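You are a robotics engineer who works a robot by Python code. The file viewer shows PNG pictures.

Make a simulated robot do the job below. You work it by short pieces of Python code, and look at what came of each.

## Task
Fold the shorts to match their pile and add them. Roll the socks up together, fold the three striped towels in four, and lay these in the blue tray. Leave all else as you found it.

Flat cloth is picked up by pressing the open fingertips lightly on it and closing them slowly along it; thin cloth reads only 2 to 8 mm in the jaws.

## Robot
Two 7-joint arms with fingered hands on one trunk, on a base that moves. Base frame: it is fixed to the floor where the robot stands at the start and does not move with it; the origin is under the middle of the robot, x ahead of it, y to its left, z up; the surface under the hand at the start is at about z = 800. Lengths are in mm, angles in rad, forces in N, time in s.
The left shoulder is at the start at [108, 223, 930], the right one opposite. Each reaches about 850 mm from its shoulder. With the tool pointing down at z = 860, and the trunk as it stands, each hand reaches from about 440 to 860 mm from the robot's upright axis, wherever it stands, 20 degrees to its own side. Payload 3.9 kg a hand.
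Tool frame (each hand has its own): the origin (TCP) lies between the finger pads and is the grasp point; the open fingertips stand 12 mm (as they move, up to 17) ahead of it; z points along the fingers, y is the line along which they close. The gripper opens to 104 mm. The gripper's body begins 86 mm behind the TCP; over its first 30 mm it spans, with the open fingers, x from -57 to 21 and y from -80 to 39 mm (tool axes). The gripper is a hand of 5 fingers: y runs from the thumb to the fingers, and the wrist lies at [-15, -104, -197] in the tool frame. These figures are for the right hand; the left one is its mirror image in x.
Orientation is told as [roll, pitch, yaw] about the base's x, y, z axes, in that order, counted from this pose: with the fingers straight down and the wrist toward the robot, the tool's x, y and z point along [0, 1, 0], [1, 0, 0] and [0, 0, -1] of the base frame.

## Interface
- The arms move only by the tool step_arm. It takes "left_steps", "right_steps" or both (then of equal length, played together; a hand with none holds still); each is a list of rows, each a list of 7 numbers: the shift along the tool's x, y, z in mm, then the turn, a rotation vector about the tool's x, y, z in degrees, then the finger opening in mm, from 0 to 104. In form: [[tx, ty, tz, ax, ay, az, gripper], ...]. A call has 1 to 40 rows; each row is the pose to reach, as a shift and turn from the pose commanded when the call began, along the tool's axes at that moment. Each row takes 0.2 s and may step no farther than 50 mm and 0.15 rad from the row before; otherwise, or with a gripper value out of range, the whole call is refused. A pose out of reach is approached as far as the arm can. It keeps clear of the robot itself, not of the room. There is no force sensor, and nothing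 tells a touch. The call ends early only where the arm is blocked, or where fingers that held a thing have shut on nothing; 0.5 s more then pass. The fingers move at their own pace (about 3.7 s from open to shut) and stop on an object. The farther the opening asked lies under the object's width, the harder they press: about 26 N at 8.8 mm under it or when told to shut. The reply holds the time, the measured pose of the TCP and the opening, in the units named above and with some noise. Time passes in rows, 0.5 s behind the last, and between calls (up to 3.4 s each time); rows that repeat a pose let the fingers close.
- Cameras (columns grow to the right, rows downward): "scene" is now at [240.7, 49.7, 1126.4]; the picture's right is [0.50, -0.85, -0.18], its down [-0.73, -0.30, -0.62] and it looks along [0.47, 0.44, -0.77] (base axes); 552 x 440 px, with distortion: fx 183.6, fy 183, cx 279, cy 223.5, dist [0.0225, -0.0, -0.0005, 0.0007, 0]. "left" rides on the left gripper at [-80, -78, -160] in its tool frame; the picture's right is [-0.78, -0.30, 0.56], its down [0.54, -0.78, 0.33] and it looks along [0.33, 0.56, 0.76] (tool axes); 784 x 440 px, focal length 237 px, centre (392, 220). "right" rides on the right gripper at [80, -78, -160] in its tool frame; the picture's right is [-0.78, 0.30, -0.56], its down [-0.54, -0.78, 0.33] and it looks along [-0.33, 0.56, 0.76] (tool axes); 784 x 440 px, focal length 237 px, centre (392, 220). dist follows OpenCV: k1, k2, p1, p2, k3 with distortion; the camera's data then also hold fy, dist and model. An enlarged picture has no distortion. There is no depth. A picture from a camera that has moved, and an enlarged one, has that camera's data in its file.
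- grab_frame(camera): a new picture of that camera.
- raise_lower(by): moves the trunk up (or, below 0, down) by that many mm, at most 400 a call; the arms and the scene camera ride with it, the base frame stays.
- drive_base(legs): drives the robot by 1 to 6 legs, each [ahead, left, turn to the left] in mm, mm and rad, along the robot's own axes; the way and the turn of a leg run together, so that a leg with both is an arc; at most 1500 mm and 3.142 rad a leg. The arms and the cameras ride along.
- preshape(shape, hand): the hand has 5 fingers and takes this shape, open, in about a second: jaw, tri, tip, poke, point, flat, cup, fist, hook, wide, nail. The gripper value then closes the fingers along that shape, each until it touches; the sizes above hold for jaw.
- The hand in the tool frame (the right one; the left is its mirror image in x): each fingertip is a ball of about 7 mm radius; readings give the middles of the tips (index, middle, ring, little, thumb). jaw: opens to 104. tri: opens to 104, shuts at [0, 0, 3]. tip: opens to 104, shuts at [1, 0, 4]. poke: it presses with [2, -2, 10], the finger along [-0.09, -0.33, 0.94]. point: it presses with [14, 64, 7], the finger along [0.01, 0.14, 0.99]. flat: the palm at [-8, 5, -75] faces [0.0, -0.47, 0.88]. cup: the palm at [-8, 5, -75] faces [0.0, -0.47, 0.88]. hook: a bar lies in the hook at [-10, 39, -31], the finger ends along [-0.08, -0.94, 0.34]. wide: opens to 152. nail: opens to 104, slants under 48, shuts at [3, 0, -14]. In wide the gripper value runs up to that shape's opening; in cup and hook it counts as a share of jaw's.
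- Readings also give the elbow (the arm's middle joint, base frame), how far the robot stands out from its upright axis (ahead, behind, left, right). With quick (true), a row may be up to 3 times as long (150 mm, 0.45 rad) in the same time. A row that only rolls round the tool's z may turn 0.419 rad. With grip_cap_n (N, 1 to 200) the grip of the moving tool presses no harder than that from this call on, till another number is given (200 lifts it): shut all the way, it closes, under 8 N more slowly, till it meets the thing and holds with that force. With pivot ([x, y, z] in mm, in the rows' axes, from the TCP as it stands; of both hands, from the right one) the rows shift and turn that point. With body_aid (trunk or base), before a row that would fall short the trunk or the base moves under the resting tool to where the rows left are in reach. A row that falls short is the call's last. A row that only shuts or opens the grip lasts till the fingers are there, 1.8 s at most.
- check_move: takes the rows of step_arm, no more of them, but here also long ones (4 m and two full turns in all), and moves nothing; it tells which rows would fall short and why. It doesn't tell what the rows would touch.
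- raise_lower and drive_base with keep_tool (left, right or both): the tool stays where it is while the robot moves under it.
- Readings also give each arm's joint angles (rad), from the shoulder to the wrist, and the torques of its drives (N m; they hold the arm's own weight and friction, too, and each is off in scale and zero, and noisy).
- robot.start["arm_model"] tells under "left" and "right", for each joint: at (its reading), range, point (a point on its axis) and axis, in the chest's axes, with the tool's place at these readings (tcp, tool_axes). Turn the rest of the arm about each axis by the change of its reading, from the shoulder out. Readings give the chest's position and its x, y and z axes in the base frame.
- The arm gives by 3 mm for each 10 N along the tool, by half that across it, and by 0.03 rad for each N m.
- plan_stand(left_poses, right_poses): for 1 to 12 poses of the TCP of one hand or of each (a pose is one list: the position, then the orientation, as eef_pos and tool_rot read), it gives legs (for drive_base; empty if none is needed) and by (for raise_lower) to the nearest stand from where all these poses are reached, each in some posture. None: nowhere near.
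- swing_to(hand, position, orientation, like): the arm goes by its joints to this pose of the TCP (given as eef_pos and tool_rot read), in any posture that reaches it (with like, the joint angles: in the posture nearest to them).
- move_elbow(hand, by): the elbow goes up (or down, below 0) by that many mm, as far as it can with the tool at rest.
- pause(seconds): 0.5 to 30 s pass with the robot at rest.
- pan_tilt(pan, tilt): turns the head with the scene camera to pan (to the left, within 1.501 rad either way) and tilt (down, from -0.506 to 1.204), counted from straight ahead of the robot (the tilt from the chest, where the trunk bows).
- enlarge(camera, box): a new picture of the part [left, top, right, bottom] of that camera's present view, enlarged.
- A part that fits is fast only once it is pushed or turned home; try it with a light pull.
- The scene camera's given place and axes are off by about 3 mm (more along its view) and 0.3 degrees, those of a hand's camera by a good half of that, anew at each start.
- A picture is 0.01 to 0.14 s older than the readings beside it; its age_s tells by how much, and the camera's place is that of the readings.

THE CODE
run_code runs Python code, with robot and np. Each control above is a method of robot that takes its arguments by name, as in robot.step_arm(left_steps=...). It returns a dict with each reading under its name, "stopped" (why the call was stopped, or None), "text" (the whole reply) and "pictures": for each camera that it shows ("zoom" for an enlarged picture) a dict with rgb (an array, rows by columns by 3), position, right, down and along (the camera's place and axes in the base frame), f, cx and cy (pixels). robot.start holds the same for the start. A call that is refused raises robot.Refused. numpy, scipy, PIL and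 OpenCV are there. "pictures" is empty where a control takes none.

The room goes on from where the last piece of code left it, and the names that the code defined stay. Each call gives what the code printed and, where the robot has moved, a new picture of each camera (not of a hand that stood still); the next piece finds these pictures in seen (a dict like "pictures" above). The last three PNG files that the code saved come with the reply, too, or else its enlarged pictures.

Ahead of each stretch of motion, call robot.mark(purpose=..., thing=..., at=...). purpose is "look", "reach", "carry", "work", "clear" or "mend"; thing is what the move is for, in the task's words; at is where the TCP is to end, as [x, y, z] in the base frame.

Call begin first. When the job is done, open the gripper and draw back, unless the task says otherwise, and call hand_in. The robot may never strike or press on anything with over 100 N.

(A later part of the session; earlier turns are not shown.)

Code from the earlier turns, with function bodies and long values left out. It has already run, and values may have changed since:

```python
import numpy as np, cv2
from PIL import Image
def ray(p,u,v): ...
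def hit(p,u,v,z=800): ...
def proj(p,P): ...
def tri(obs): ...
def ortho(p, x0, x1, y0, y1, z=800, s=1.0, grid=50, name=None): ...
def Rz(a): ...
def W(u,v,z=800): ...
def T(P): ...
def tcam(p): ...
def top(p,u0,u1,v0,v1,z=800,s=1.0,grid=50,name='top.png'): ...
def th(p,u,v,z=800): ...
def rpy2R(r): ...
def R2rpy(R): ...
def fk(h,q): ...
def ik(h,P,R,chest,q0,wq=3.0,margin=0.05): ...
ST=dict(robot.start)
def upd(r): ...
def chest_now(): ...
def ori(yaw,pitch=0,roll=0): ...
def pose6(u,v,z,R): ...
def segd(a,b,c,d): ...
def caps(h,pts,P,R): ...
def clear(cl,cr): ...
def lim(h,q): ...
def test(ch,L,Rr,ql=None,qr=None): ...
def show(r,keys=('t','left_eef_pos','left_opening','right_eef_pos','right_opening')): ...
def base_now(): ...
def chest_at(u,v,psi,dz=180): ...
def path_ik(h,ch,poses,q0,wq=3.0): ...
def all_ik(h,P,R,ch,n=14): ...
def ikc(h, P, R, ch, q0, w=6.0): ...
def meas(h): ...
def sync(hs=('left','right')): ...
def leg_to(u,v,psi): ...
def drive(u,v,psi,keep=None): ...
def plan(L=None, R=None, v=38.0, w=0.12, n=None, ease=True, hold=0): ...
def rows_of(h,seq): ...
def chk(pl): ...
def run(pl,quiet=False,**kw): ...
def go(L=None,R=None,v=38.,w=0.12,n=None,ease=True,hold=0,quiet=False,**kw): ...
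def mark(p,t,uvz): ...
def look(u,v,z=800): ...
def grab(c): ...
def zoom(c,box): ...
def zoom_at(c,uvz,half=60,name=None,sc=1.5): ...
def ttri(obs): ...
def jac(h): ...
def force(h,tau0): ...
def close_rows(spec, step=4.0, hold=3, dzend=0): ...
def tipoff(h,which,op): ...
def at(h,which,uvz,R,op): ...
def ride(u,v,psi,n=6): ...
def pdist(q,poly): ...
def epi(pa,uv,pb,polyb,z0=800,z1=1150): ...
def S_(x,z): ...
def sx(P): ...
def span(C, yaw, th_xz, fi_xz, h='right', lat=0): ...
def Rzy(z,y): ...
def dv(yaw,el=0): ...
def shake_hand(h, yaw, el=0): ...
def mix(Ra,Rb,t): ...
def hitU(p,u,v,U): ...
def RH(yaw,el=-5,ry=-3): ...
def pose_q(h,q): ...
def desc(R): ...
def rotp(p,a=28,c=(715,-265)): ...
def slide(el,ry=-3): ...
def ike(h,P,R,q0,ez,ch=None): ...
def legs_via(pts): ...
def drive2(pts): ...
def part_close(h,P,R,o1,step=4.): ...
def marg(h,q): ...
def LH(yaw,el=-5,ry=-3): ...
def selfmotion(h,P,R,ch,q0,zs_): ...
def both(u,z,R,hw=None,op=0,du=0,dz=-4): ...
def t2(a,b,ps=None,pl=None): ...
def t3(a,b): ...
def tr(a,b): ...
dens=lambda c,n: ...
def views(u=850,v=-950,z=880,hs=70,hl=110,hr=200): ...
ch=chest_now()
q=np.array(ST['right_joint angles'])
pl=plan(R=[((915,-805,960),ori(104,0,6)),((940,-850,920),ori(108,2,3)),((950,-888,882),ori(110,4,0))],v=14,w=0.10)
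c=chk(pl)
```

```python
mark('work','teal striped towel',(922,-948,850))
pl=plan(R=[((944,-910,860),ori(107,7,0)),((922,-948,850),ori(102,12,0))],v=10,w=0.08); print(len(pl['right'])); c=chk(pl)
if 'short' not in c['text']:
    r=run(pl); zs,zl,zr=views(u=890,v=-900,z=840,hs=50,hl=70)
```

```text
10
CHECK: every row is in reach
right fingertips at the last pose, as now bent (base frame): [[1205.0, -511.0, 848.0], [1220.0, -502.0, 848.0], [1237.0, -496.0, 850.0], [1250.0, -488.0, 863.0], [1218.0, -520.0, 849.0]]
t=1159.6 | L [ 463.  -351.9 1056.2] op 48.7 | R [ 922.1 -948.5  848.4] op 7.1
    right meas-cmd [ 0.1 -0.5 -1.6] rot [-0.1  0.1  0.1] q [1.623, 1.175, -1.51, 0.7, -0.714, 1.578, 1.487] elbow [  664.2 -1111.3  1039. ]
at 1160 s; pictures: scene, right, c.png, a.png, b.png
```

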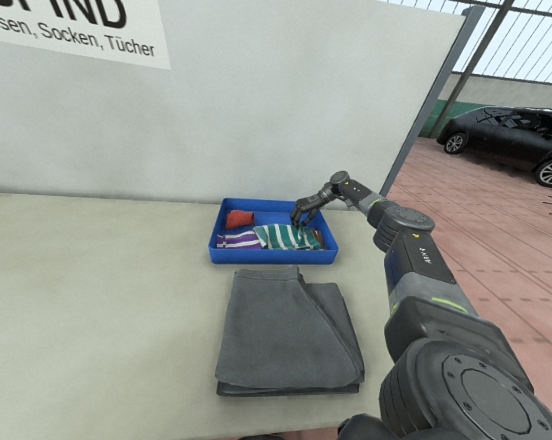

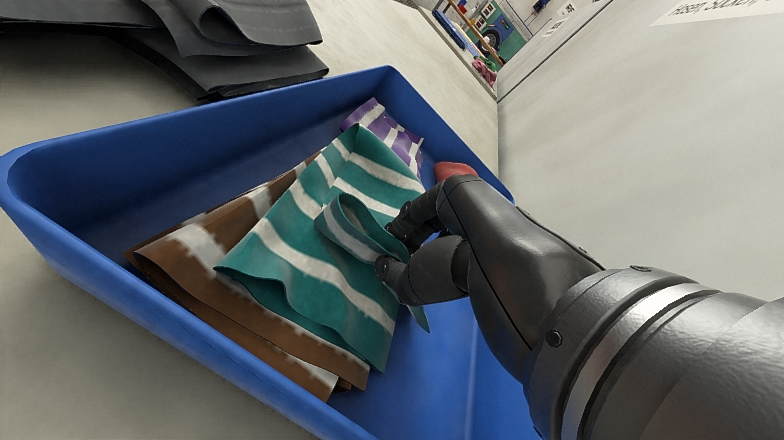

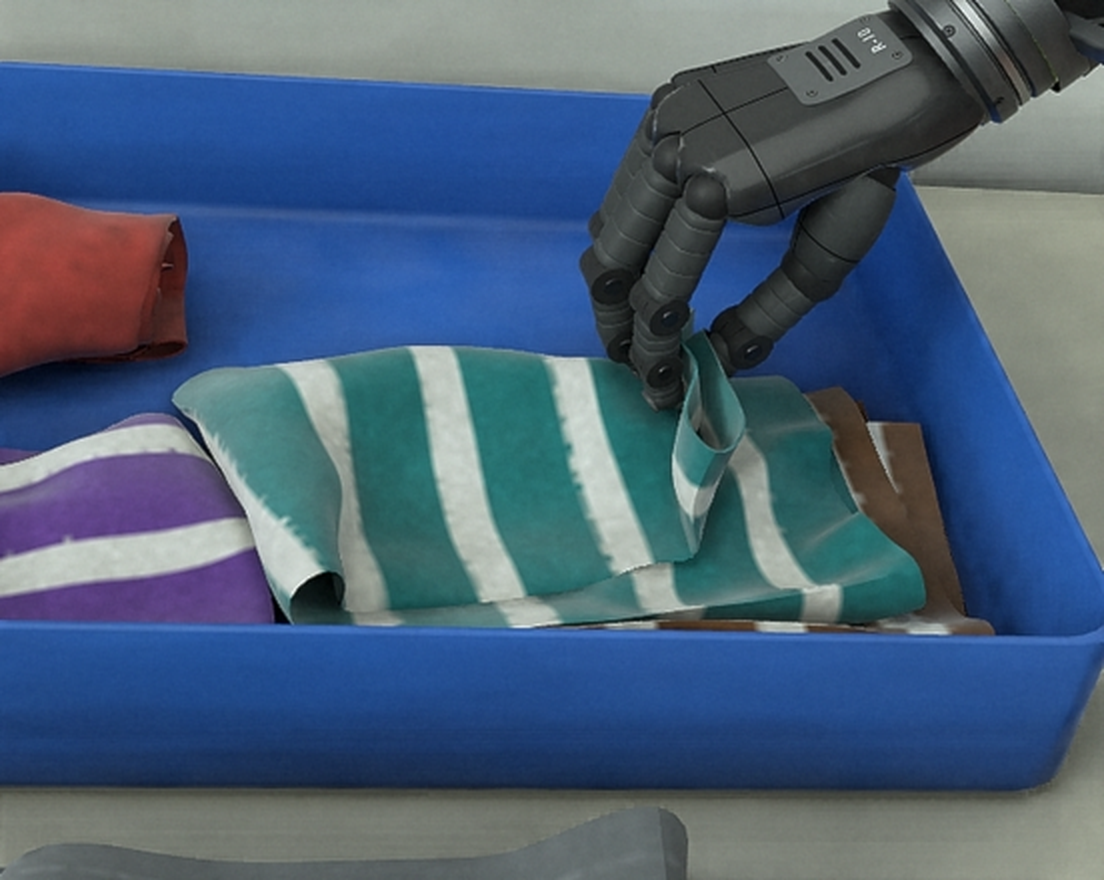

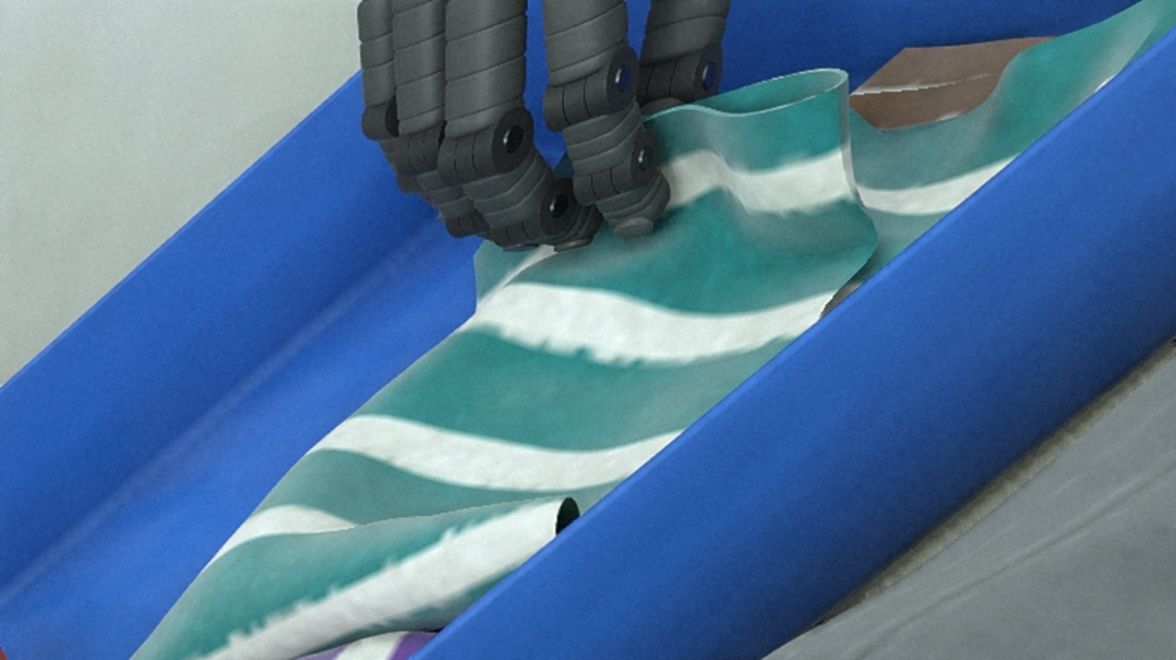

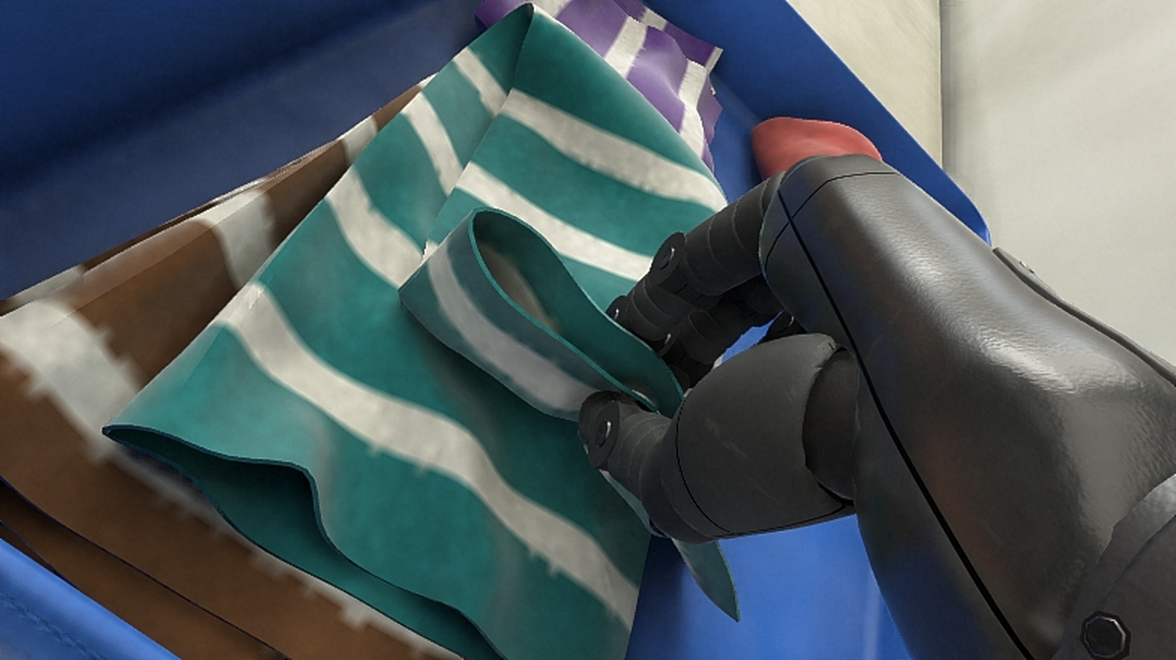

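```python
mark('work','teal striped towel',(900,-977,844))
pl=plan(R=[((900,-977,844),ori(97,21,0))],v=8,w=0.06); print(len(pl['right'])); c=chk(pl)
if 'short' not in c['text']:
    r=run(pl); zs,zl,zr=views(u=890,v=-920,z=840,hs=45,hl=70)
```

```text
7
CHECK: every row is in reach
right fingertips at the last pose, as now bent (base frame): [[1196.0, -545.0, 843.0], [1213.0, -537.0, 844.0], [1230.0, -533.0, 845.0], [1244.0, -528.0, 857.0], [1209.0, -555.0, 842.0]]
t=1161.4 | L [ 463.3 -351.9 1056. ] op 48.7 | R [ 900.3 -977.6  842.3] op 6.9
    right meas-cmd [ 0.3 -0.6 -1.7] rot [-0.1 -0.   0. ] q [1.484, 1.337, -1.464, 0.831, -0.506, 1.501, 1.447] elbow [  634.1 -1157.2  1032. ]
at 1161 s; pictures: scene, right, c.png, a.png, b.png
```

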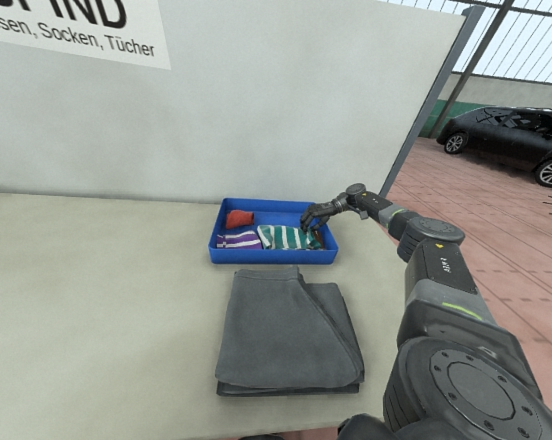

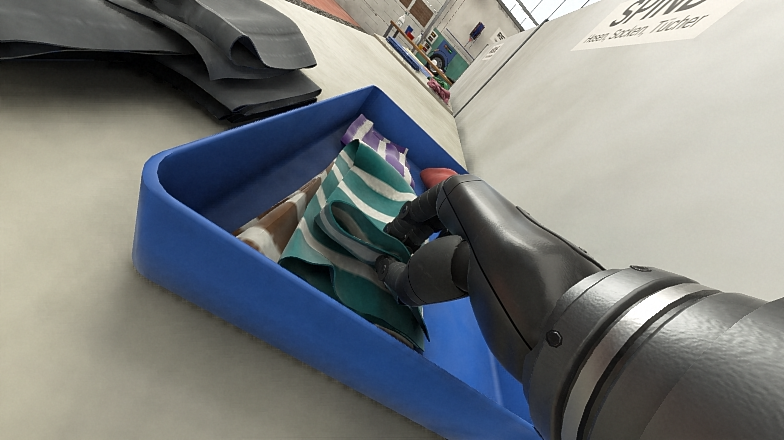

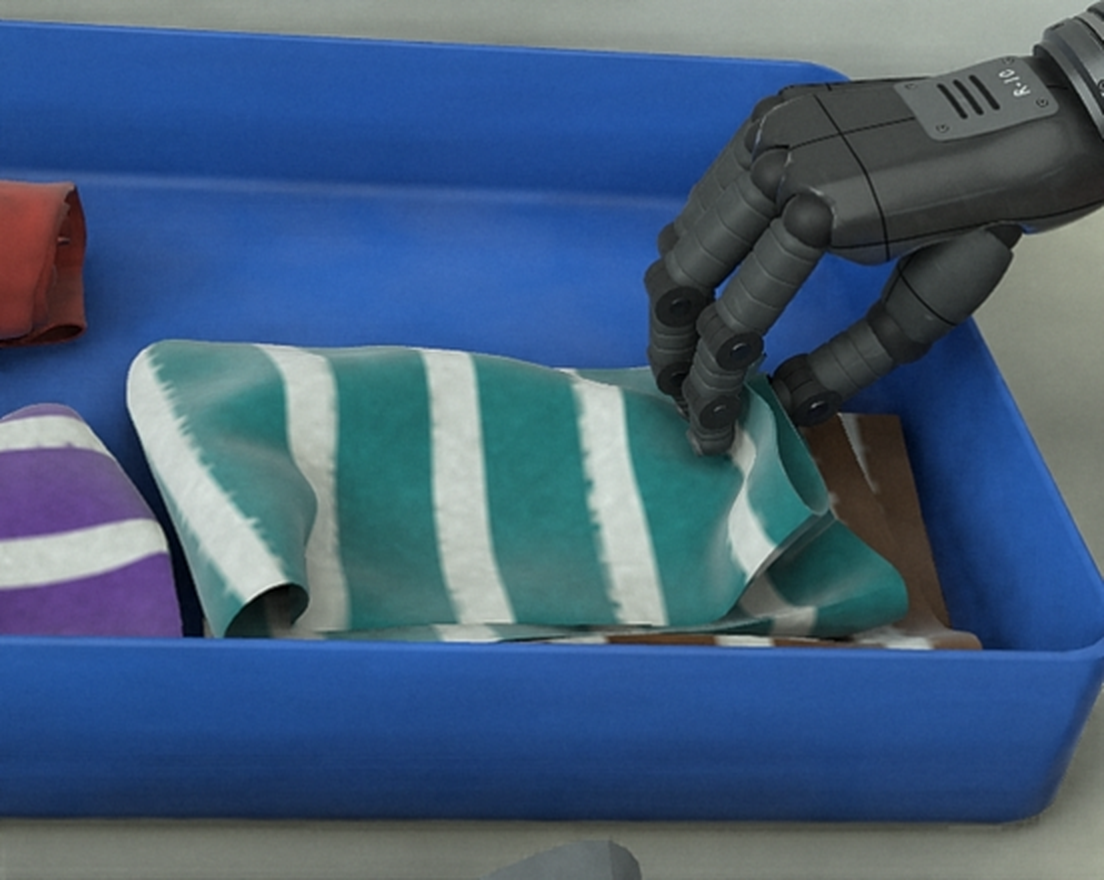

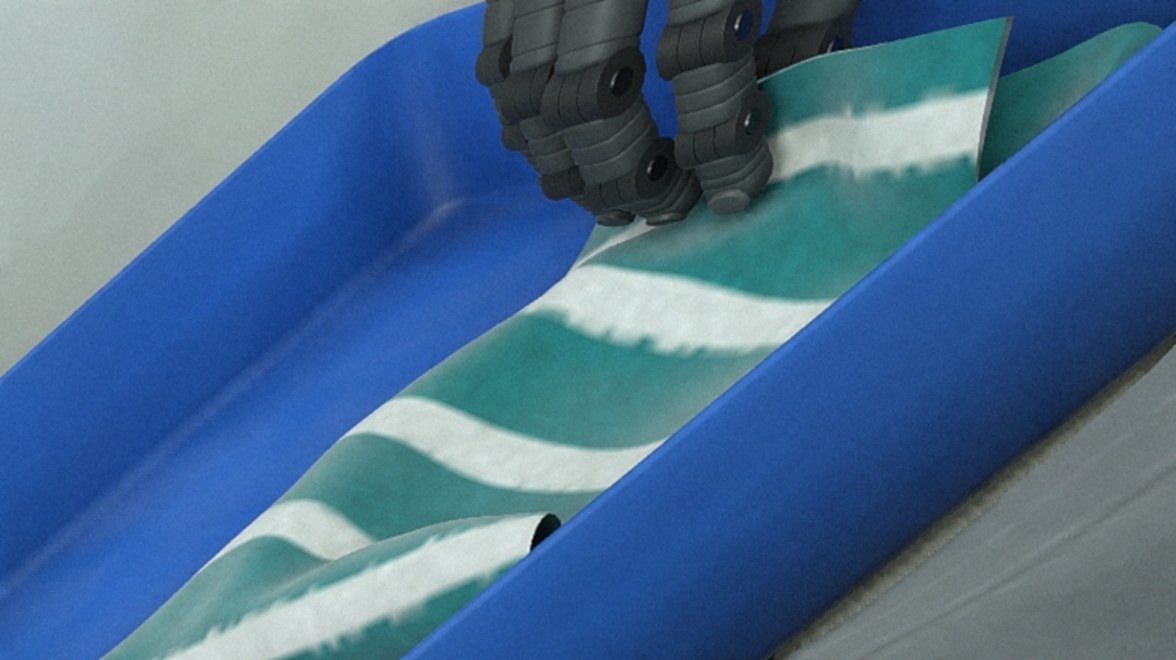

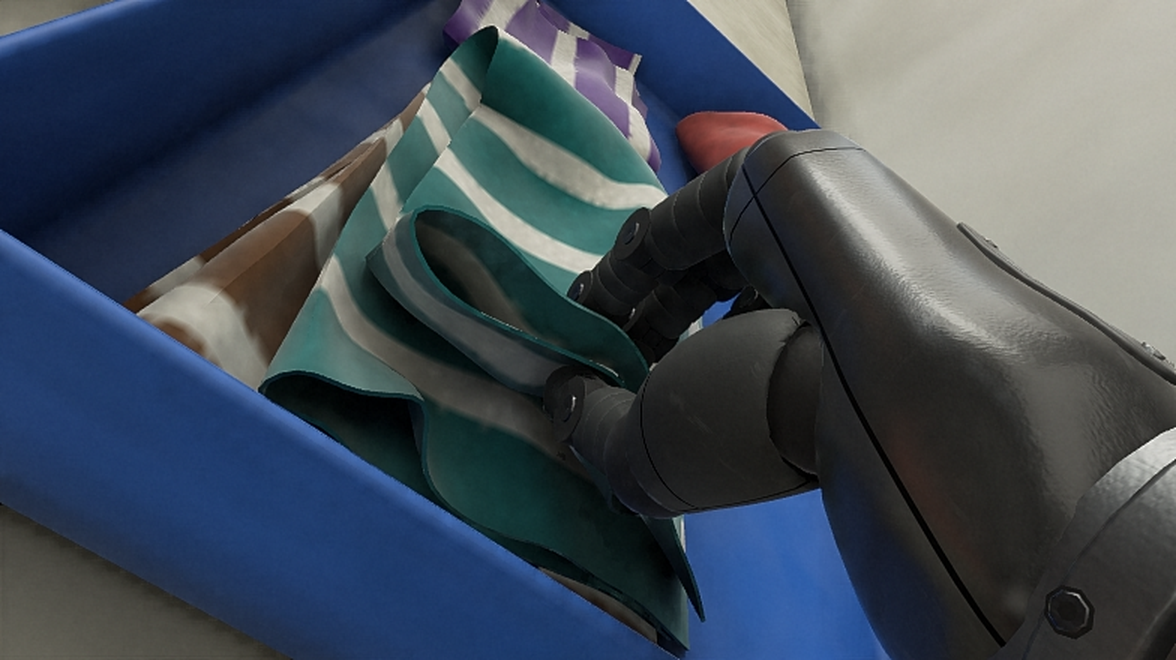

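```python
mark('clear','teal striped towel',(890,-992,905))
Rq=ori(97,19)
f0=np.array([893,-984,843])+T(Rq@tipoff('right','fing',4))
ws=[((893,-984,843),Rq,0)]+[at('right','fing',f0+np.array([0,dv,dz]),ori(97,p),o) for o,p,dv,dz in((14,15,0,0),(26,10,0,2),(36,6,0,5))]
for w_ in ws: print(np.round(w_[0],1),np.round(np.array(w_[0])+T(w_[1]@tipoff('right','thumb',w_[2])),1))
pl=plan(R=ws,v=4,w=0.04,hold=2); print(len(pl['right'])); c=chk(pl)
if 'short' not in c['text']:
    r=run(pl); zs,zl,zr=views(u=890,v=-920,z=840,hs=45,hl=70)
```

```text
[ 893 -984  843] [ 893.8 -990.1  837.9]
[ 893.6 -988.7  842.4] [  895.2 -1001.9   835.9]
[ 894.3 -994.5  844.6] [  896.7 -1014.    838.3]
[ 894.9 -999.3  848.5] [  897.9 -1024.2   843.1]
13
CHECK: every row is in reach
right fingertips at the last pose, as now bent (base frame): [[1201.0, -568.0, 845.0], [1217.0, -560.0, 846.0], [1234.0, -555.0, 848.0], [1246.0, -547.0, 860.0], [1213.0, -577.0, 847.0]]
t=1164.1 | L [ 463.2 -352.  1056.2] op 48.7 | R [ 895.2 -999.7  847.1] op 34.6
    right meas-cmd [ 0.4 -0.3 -1.4] rot [-0.2  0.1 -0.1] q [1.602, 1.389, -1.47, 0.986, -0.826, 1.475, 1.623] elbow [  625.5 -1169.8  1046. ]
at 1164 s; pictures: scene, right, c.png, a.png, b.png
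```

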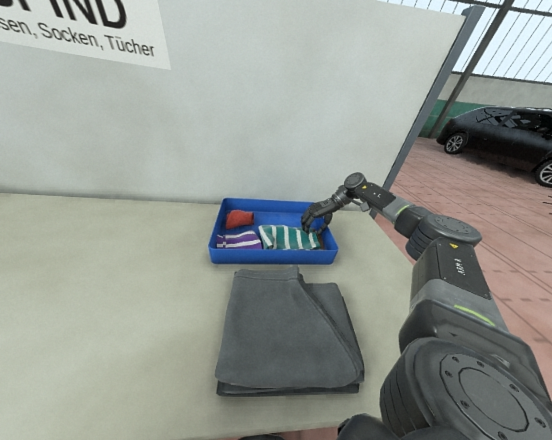

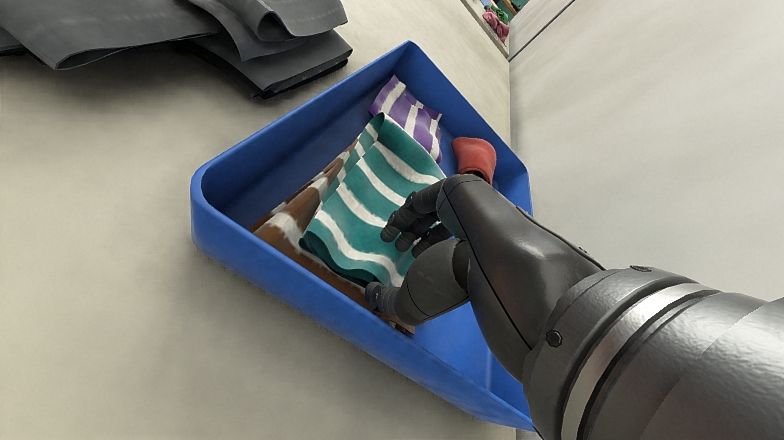

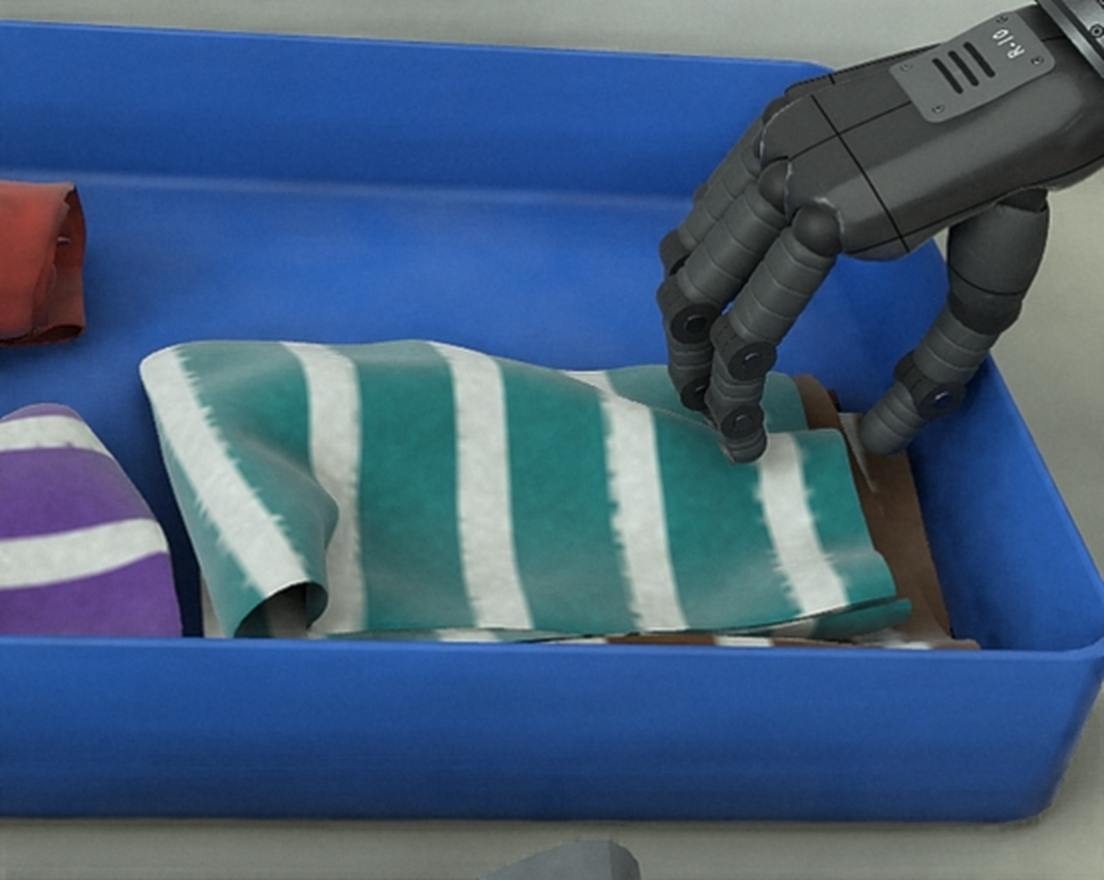

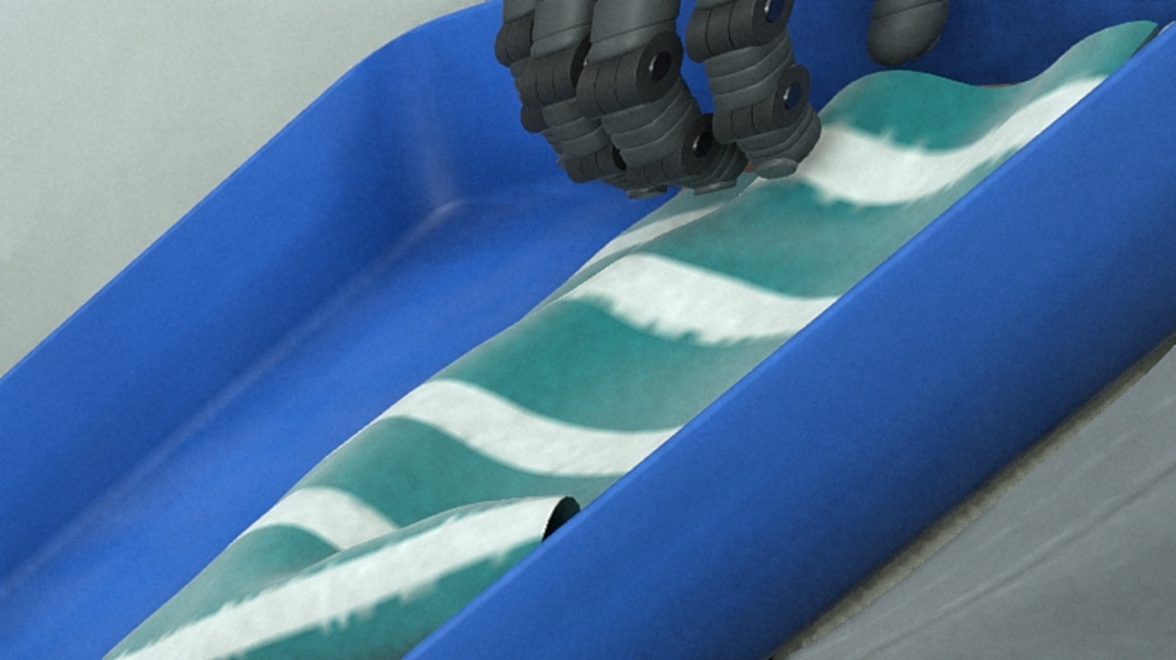

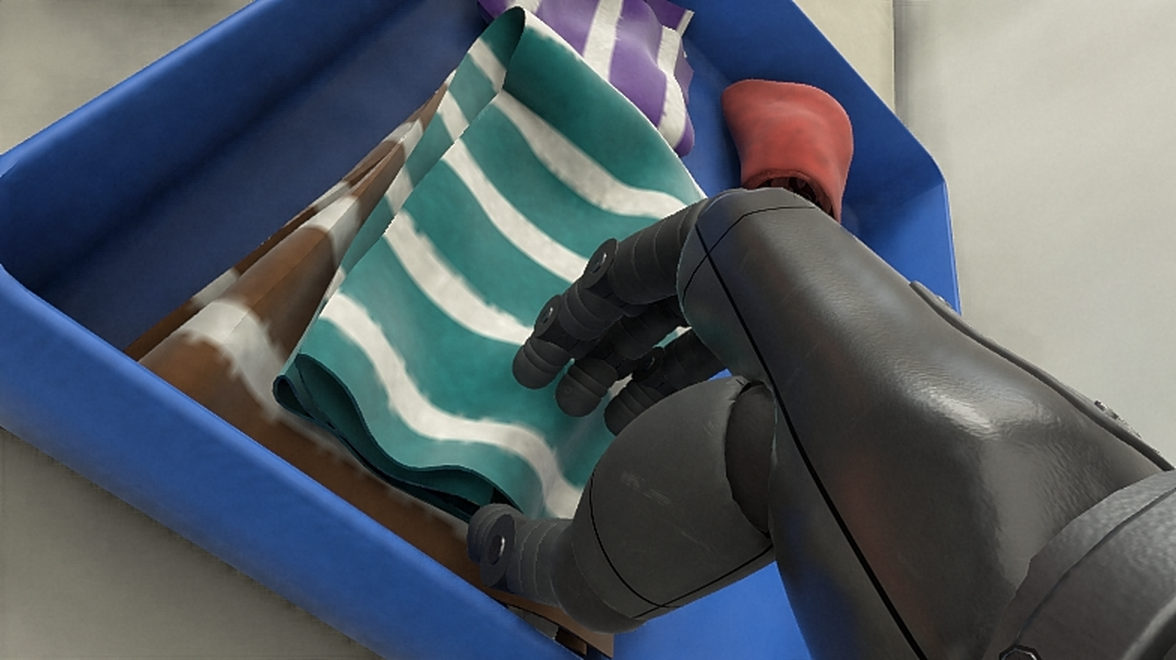

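```python
mark('clear','teal striped towel',(840,-900,950))
pl=plan(R=[((895,-999,880),ori(97,2),38),((870,-960,930),ori(94,-8),40),((840,-900,950),ori(90,-15),40)],v=18,w=0.1); print(len(pl['right'])); c=chk(pl)
if 'short' not in c['text']:
    r=run(pl); zs,zl,zr=views(u=880,v=-900,z=830,hs=45,hl=70)
```

```text
12
CHECK: every row is in reach
right fingertips at the last pose, as now bent (base frame): [[1109.0, -485.0, 939.0], [1124.0, -478.0, 939.0], [1140.0, -471.0, 943.0], [1151.0, -461.0, 954.0], [1133.0, -528.0, 953.0]]
t=1167.0 | L [ 462.9 -351.7 1056.2] op 48.7 | R [ 840.5 -899.8  948.7] op 38.4
    right meas-cmd [ 0.5  0.2 -1.3] rot [-0. -0.  0.] q [1.923, 1.297, -1.456, 1.478, -1.286, 1.585, 2.429] elbow [  641.9 -1146.4  1077. ]
at 1167 s; pictures: scene, right, c.png, a.png, b.png
```

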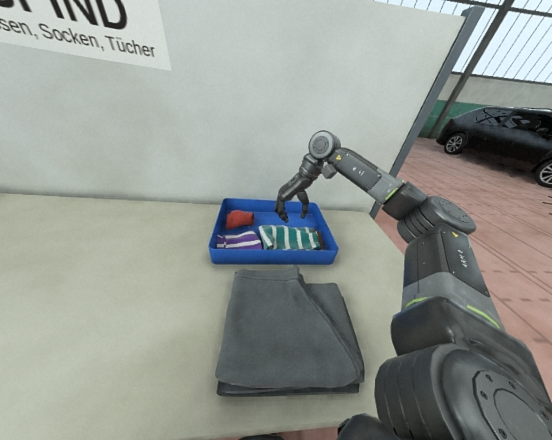

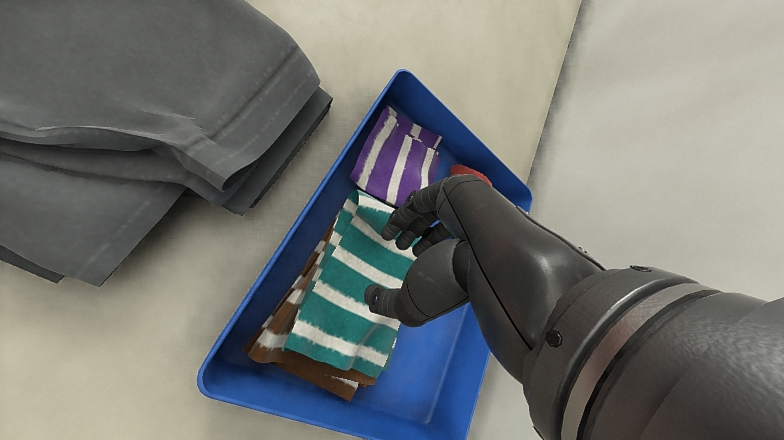

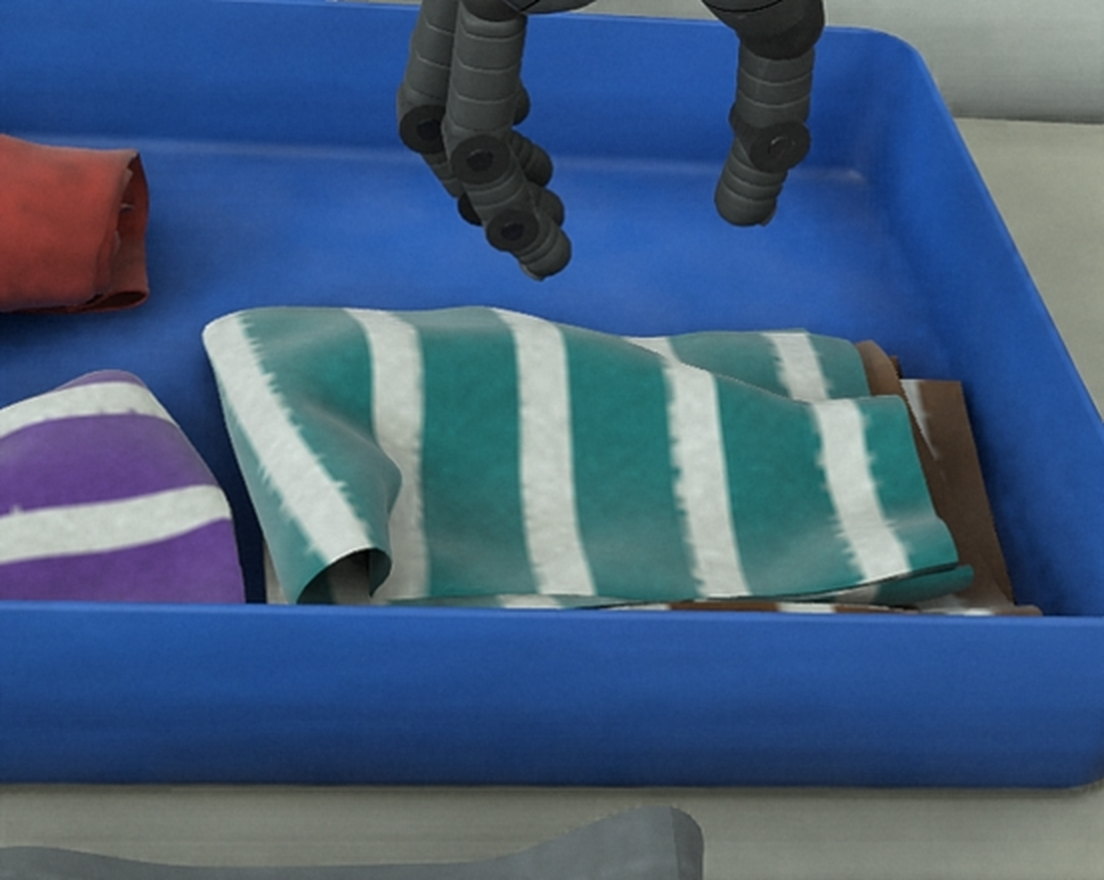

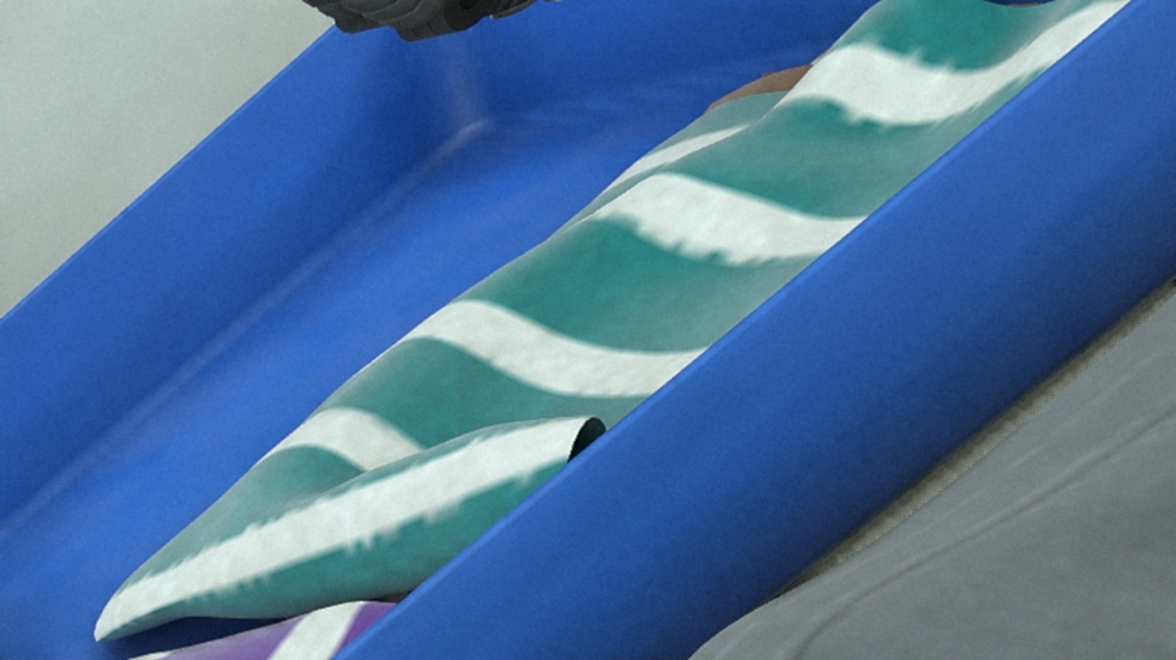

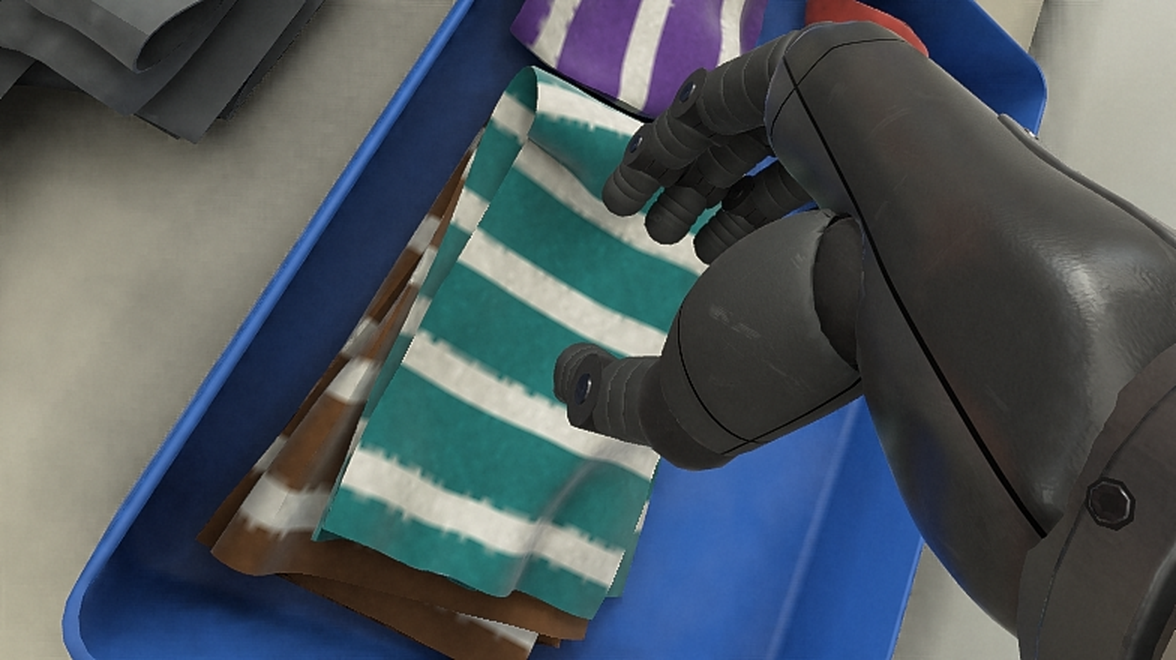

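```python
print('loop crest',ttri([(zs,365/2,548/2),(zl,588/1.5,418/1.5)]),ttri([(zs,365/2,548/2),(zr,533/1.5,66/1.5)]))
print('loop foot',ttri([(zs,372/2,597/2),(zr,528/1.5,140/1.5)]))
print('fold far corner',ttri([(zs,205/2,325/2),(zl,97/1.5,638/1.5)]))
print('upper near end',ttri([(zs,958/2,563/2),(zr,320/1.5,530/1.5)]))
print('lower near end',ttri([(zs,972/2,575/2),(zr,312/1.5,540/1.5)]))
print('upper far end',ttri([(zs,860/2,345/2),(zr,596/1.5,619/1.5)]))
print('stripe3 near',ttri([(zs,567/2,596/2),(zr,468/1.5,245/1.5)]))
print('stripe2 near',ttri([(zs,725/2,595/2),(zr,410/1.5,347/1.5)]))
z3=zoom('right',[330,320,410,400]); Image.fromarray(z3['rgb']).resize((1176,660),Image.LANCZOS).save('b.png')
top(zr,760,1040,-1080,-740,z=828,s=3.2,name='a.png')
z4=zoom_at('scene',(850,-825,840),half=18,name='c.png',sc=2)
```

```text
loop crest (array([ 810.7, -833.2,  852.9]), array([0.3, 0.3])) (array([ 801. , -829.2,  864.3]), array([3.4, 3.4]))
loop foot (array([ 826. , -839. ,  818.8]), array([0., 0.]))
fold far corner (array([ 952. , -789.5,  819.6]), array([0.8, 0.8]))
upper near end (array([  827.5, -1011.3,   836.5]), array([2., 2.]))
lower near end (array([  828. , -1016.8,   831.3]), array([2.2, 2.2]))
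upper far end (array([  959.9, -1013.1,   817.5]), array([5., 5.]))
stripe3 near (array([ 825.1, -895.4,  822.4]), array([1., 1.]))
stripe2 near (array([ 825.2, -942.7,  823.9]), array([1.2, 1.2]))
at 1167 s; pictures: b.png, a.png, c.png
```

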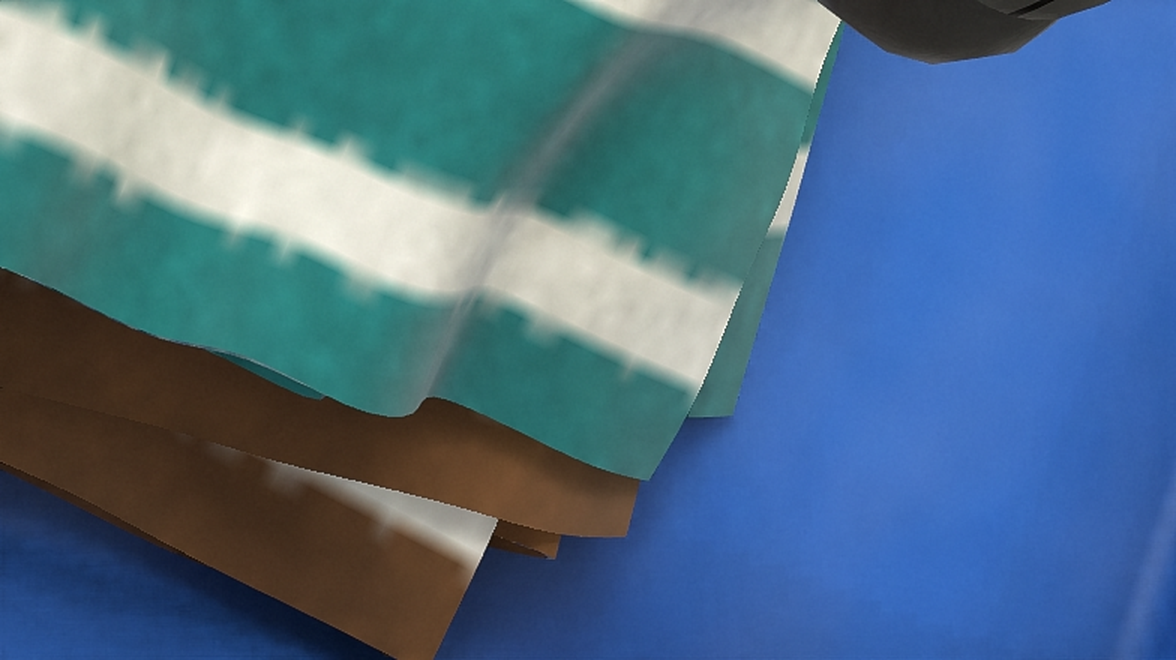

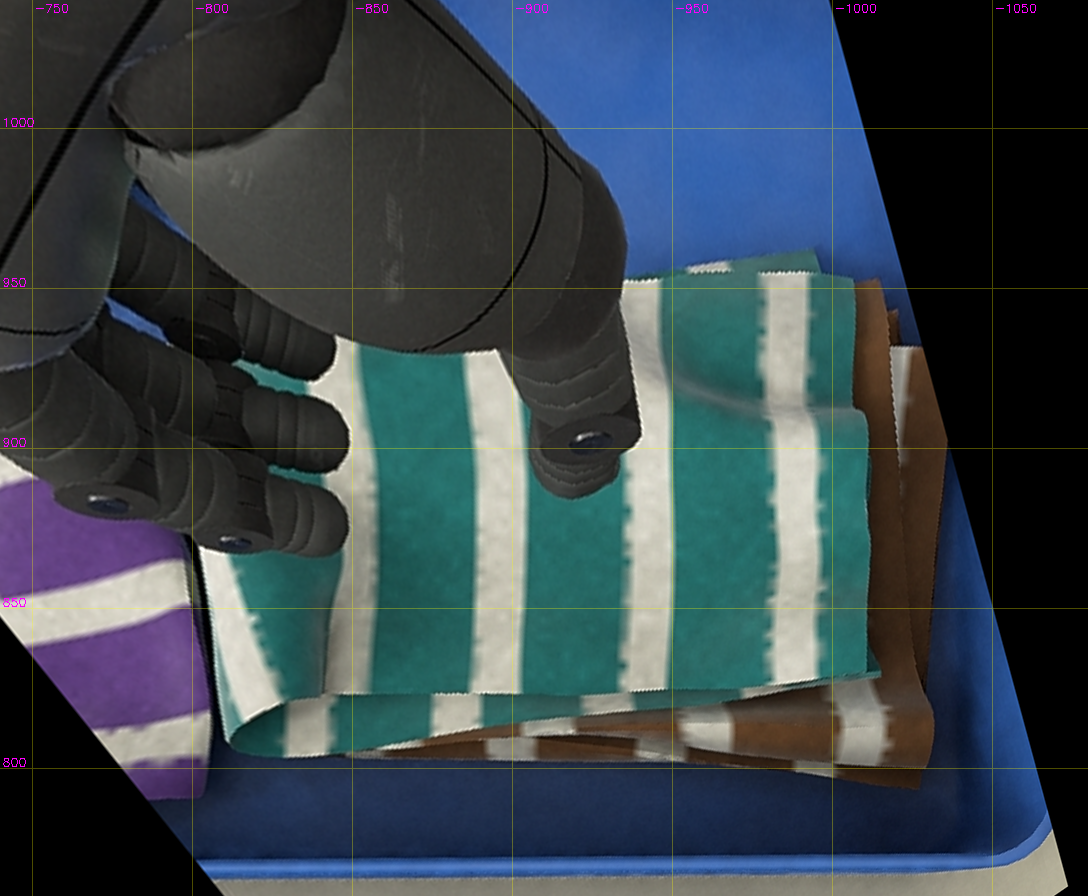

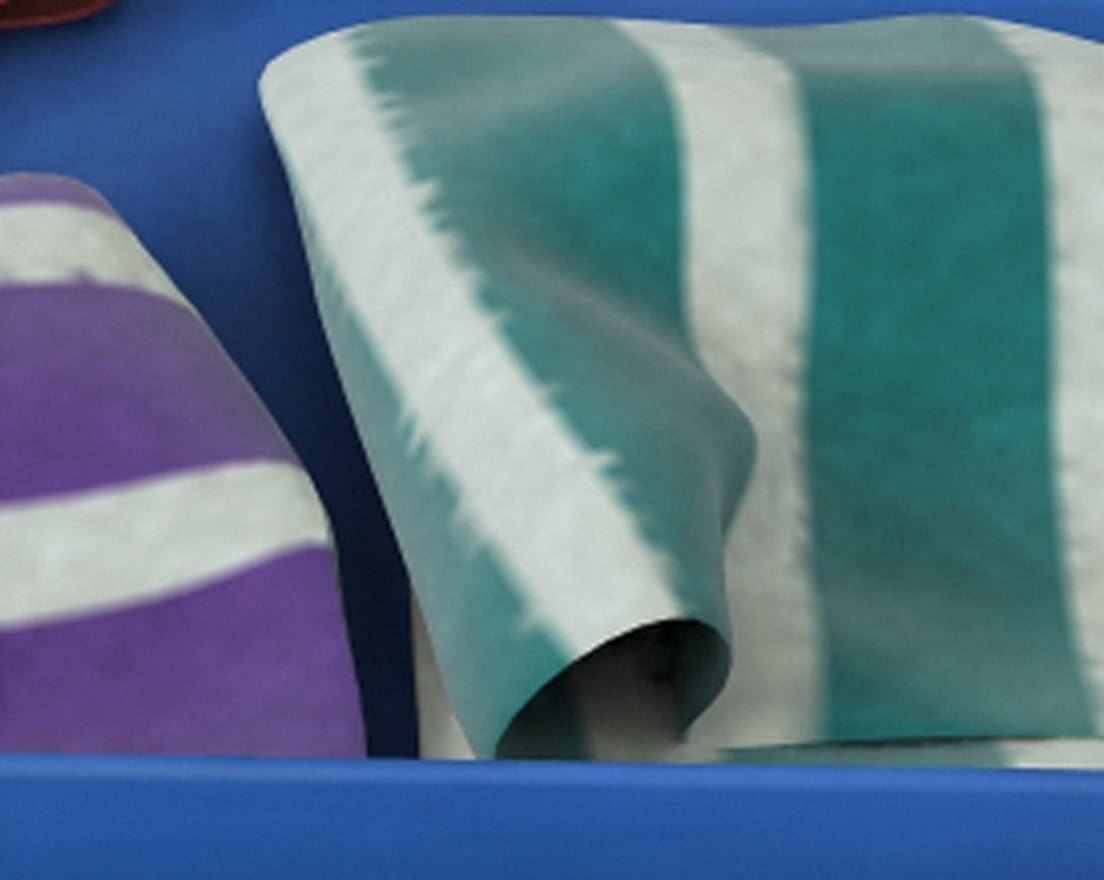

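```python
mark('work','teal striped towel',(826,-815,840))
Rq=ori(90,-5)
ws=[at('right','fing',p,Rq,40) for p in [(832,-874,868),(830,-864,838),(829,-835,835),(827,-803,836),(826,-792,846),(822,-795,890)]]
ws+=[((790,-860,950),ori(85,-10),44)]
pl=plan(R=ws,v=12,w=0.08); print(len(pl['right'])); c=chk(pl)
if 'short' not in c['text']:
    r=run(pl); zs,zl,zr=views(u=870,v=-860,z=830,hs=55,hl=80)
```

```text
30
CHECK: every row is in reach
right fingertips at the last pose, as now bent (base frame): [[1048.0, -464.0, 941.0], [1064.0, -458.0, 941.0], [1080.0, -453.0, 944.0], [1093.0, -443.0, 956.0], [1071.0, -512.0, 951.0]]
t=1173.2 | L [ 462.8 -351.5 1056. ] op 48.7 | R [ 790.3 -860.1  948.8] op 42.2
    right meas-cmd [ 0.3 -0.1 -1.2] rot [ 0.   0.2 -0.1] q [1.951, 1.368, -1.478, 1.735, -1.262, 1.438, 2.688] elbow [  628.4 -1165.6  1073. ]
at 1173 s; pictures: scene, right, c.png, a.png, b.png
```

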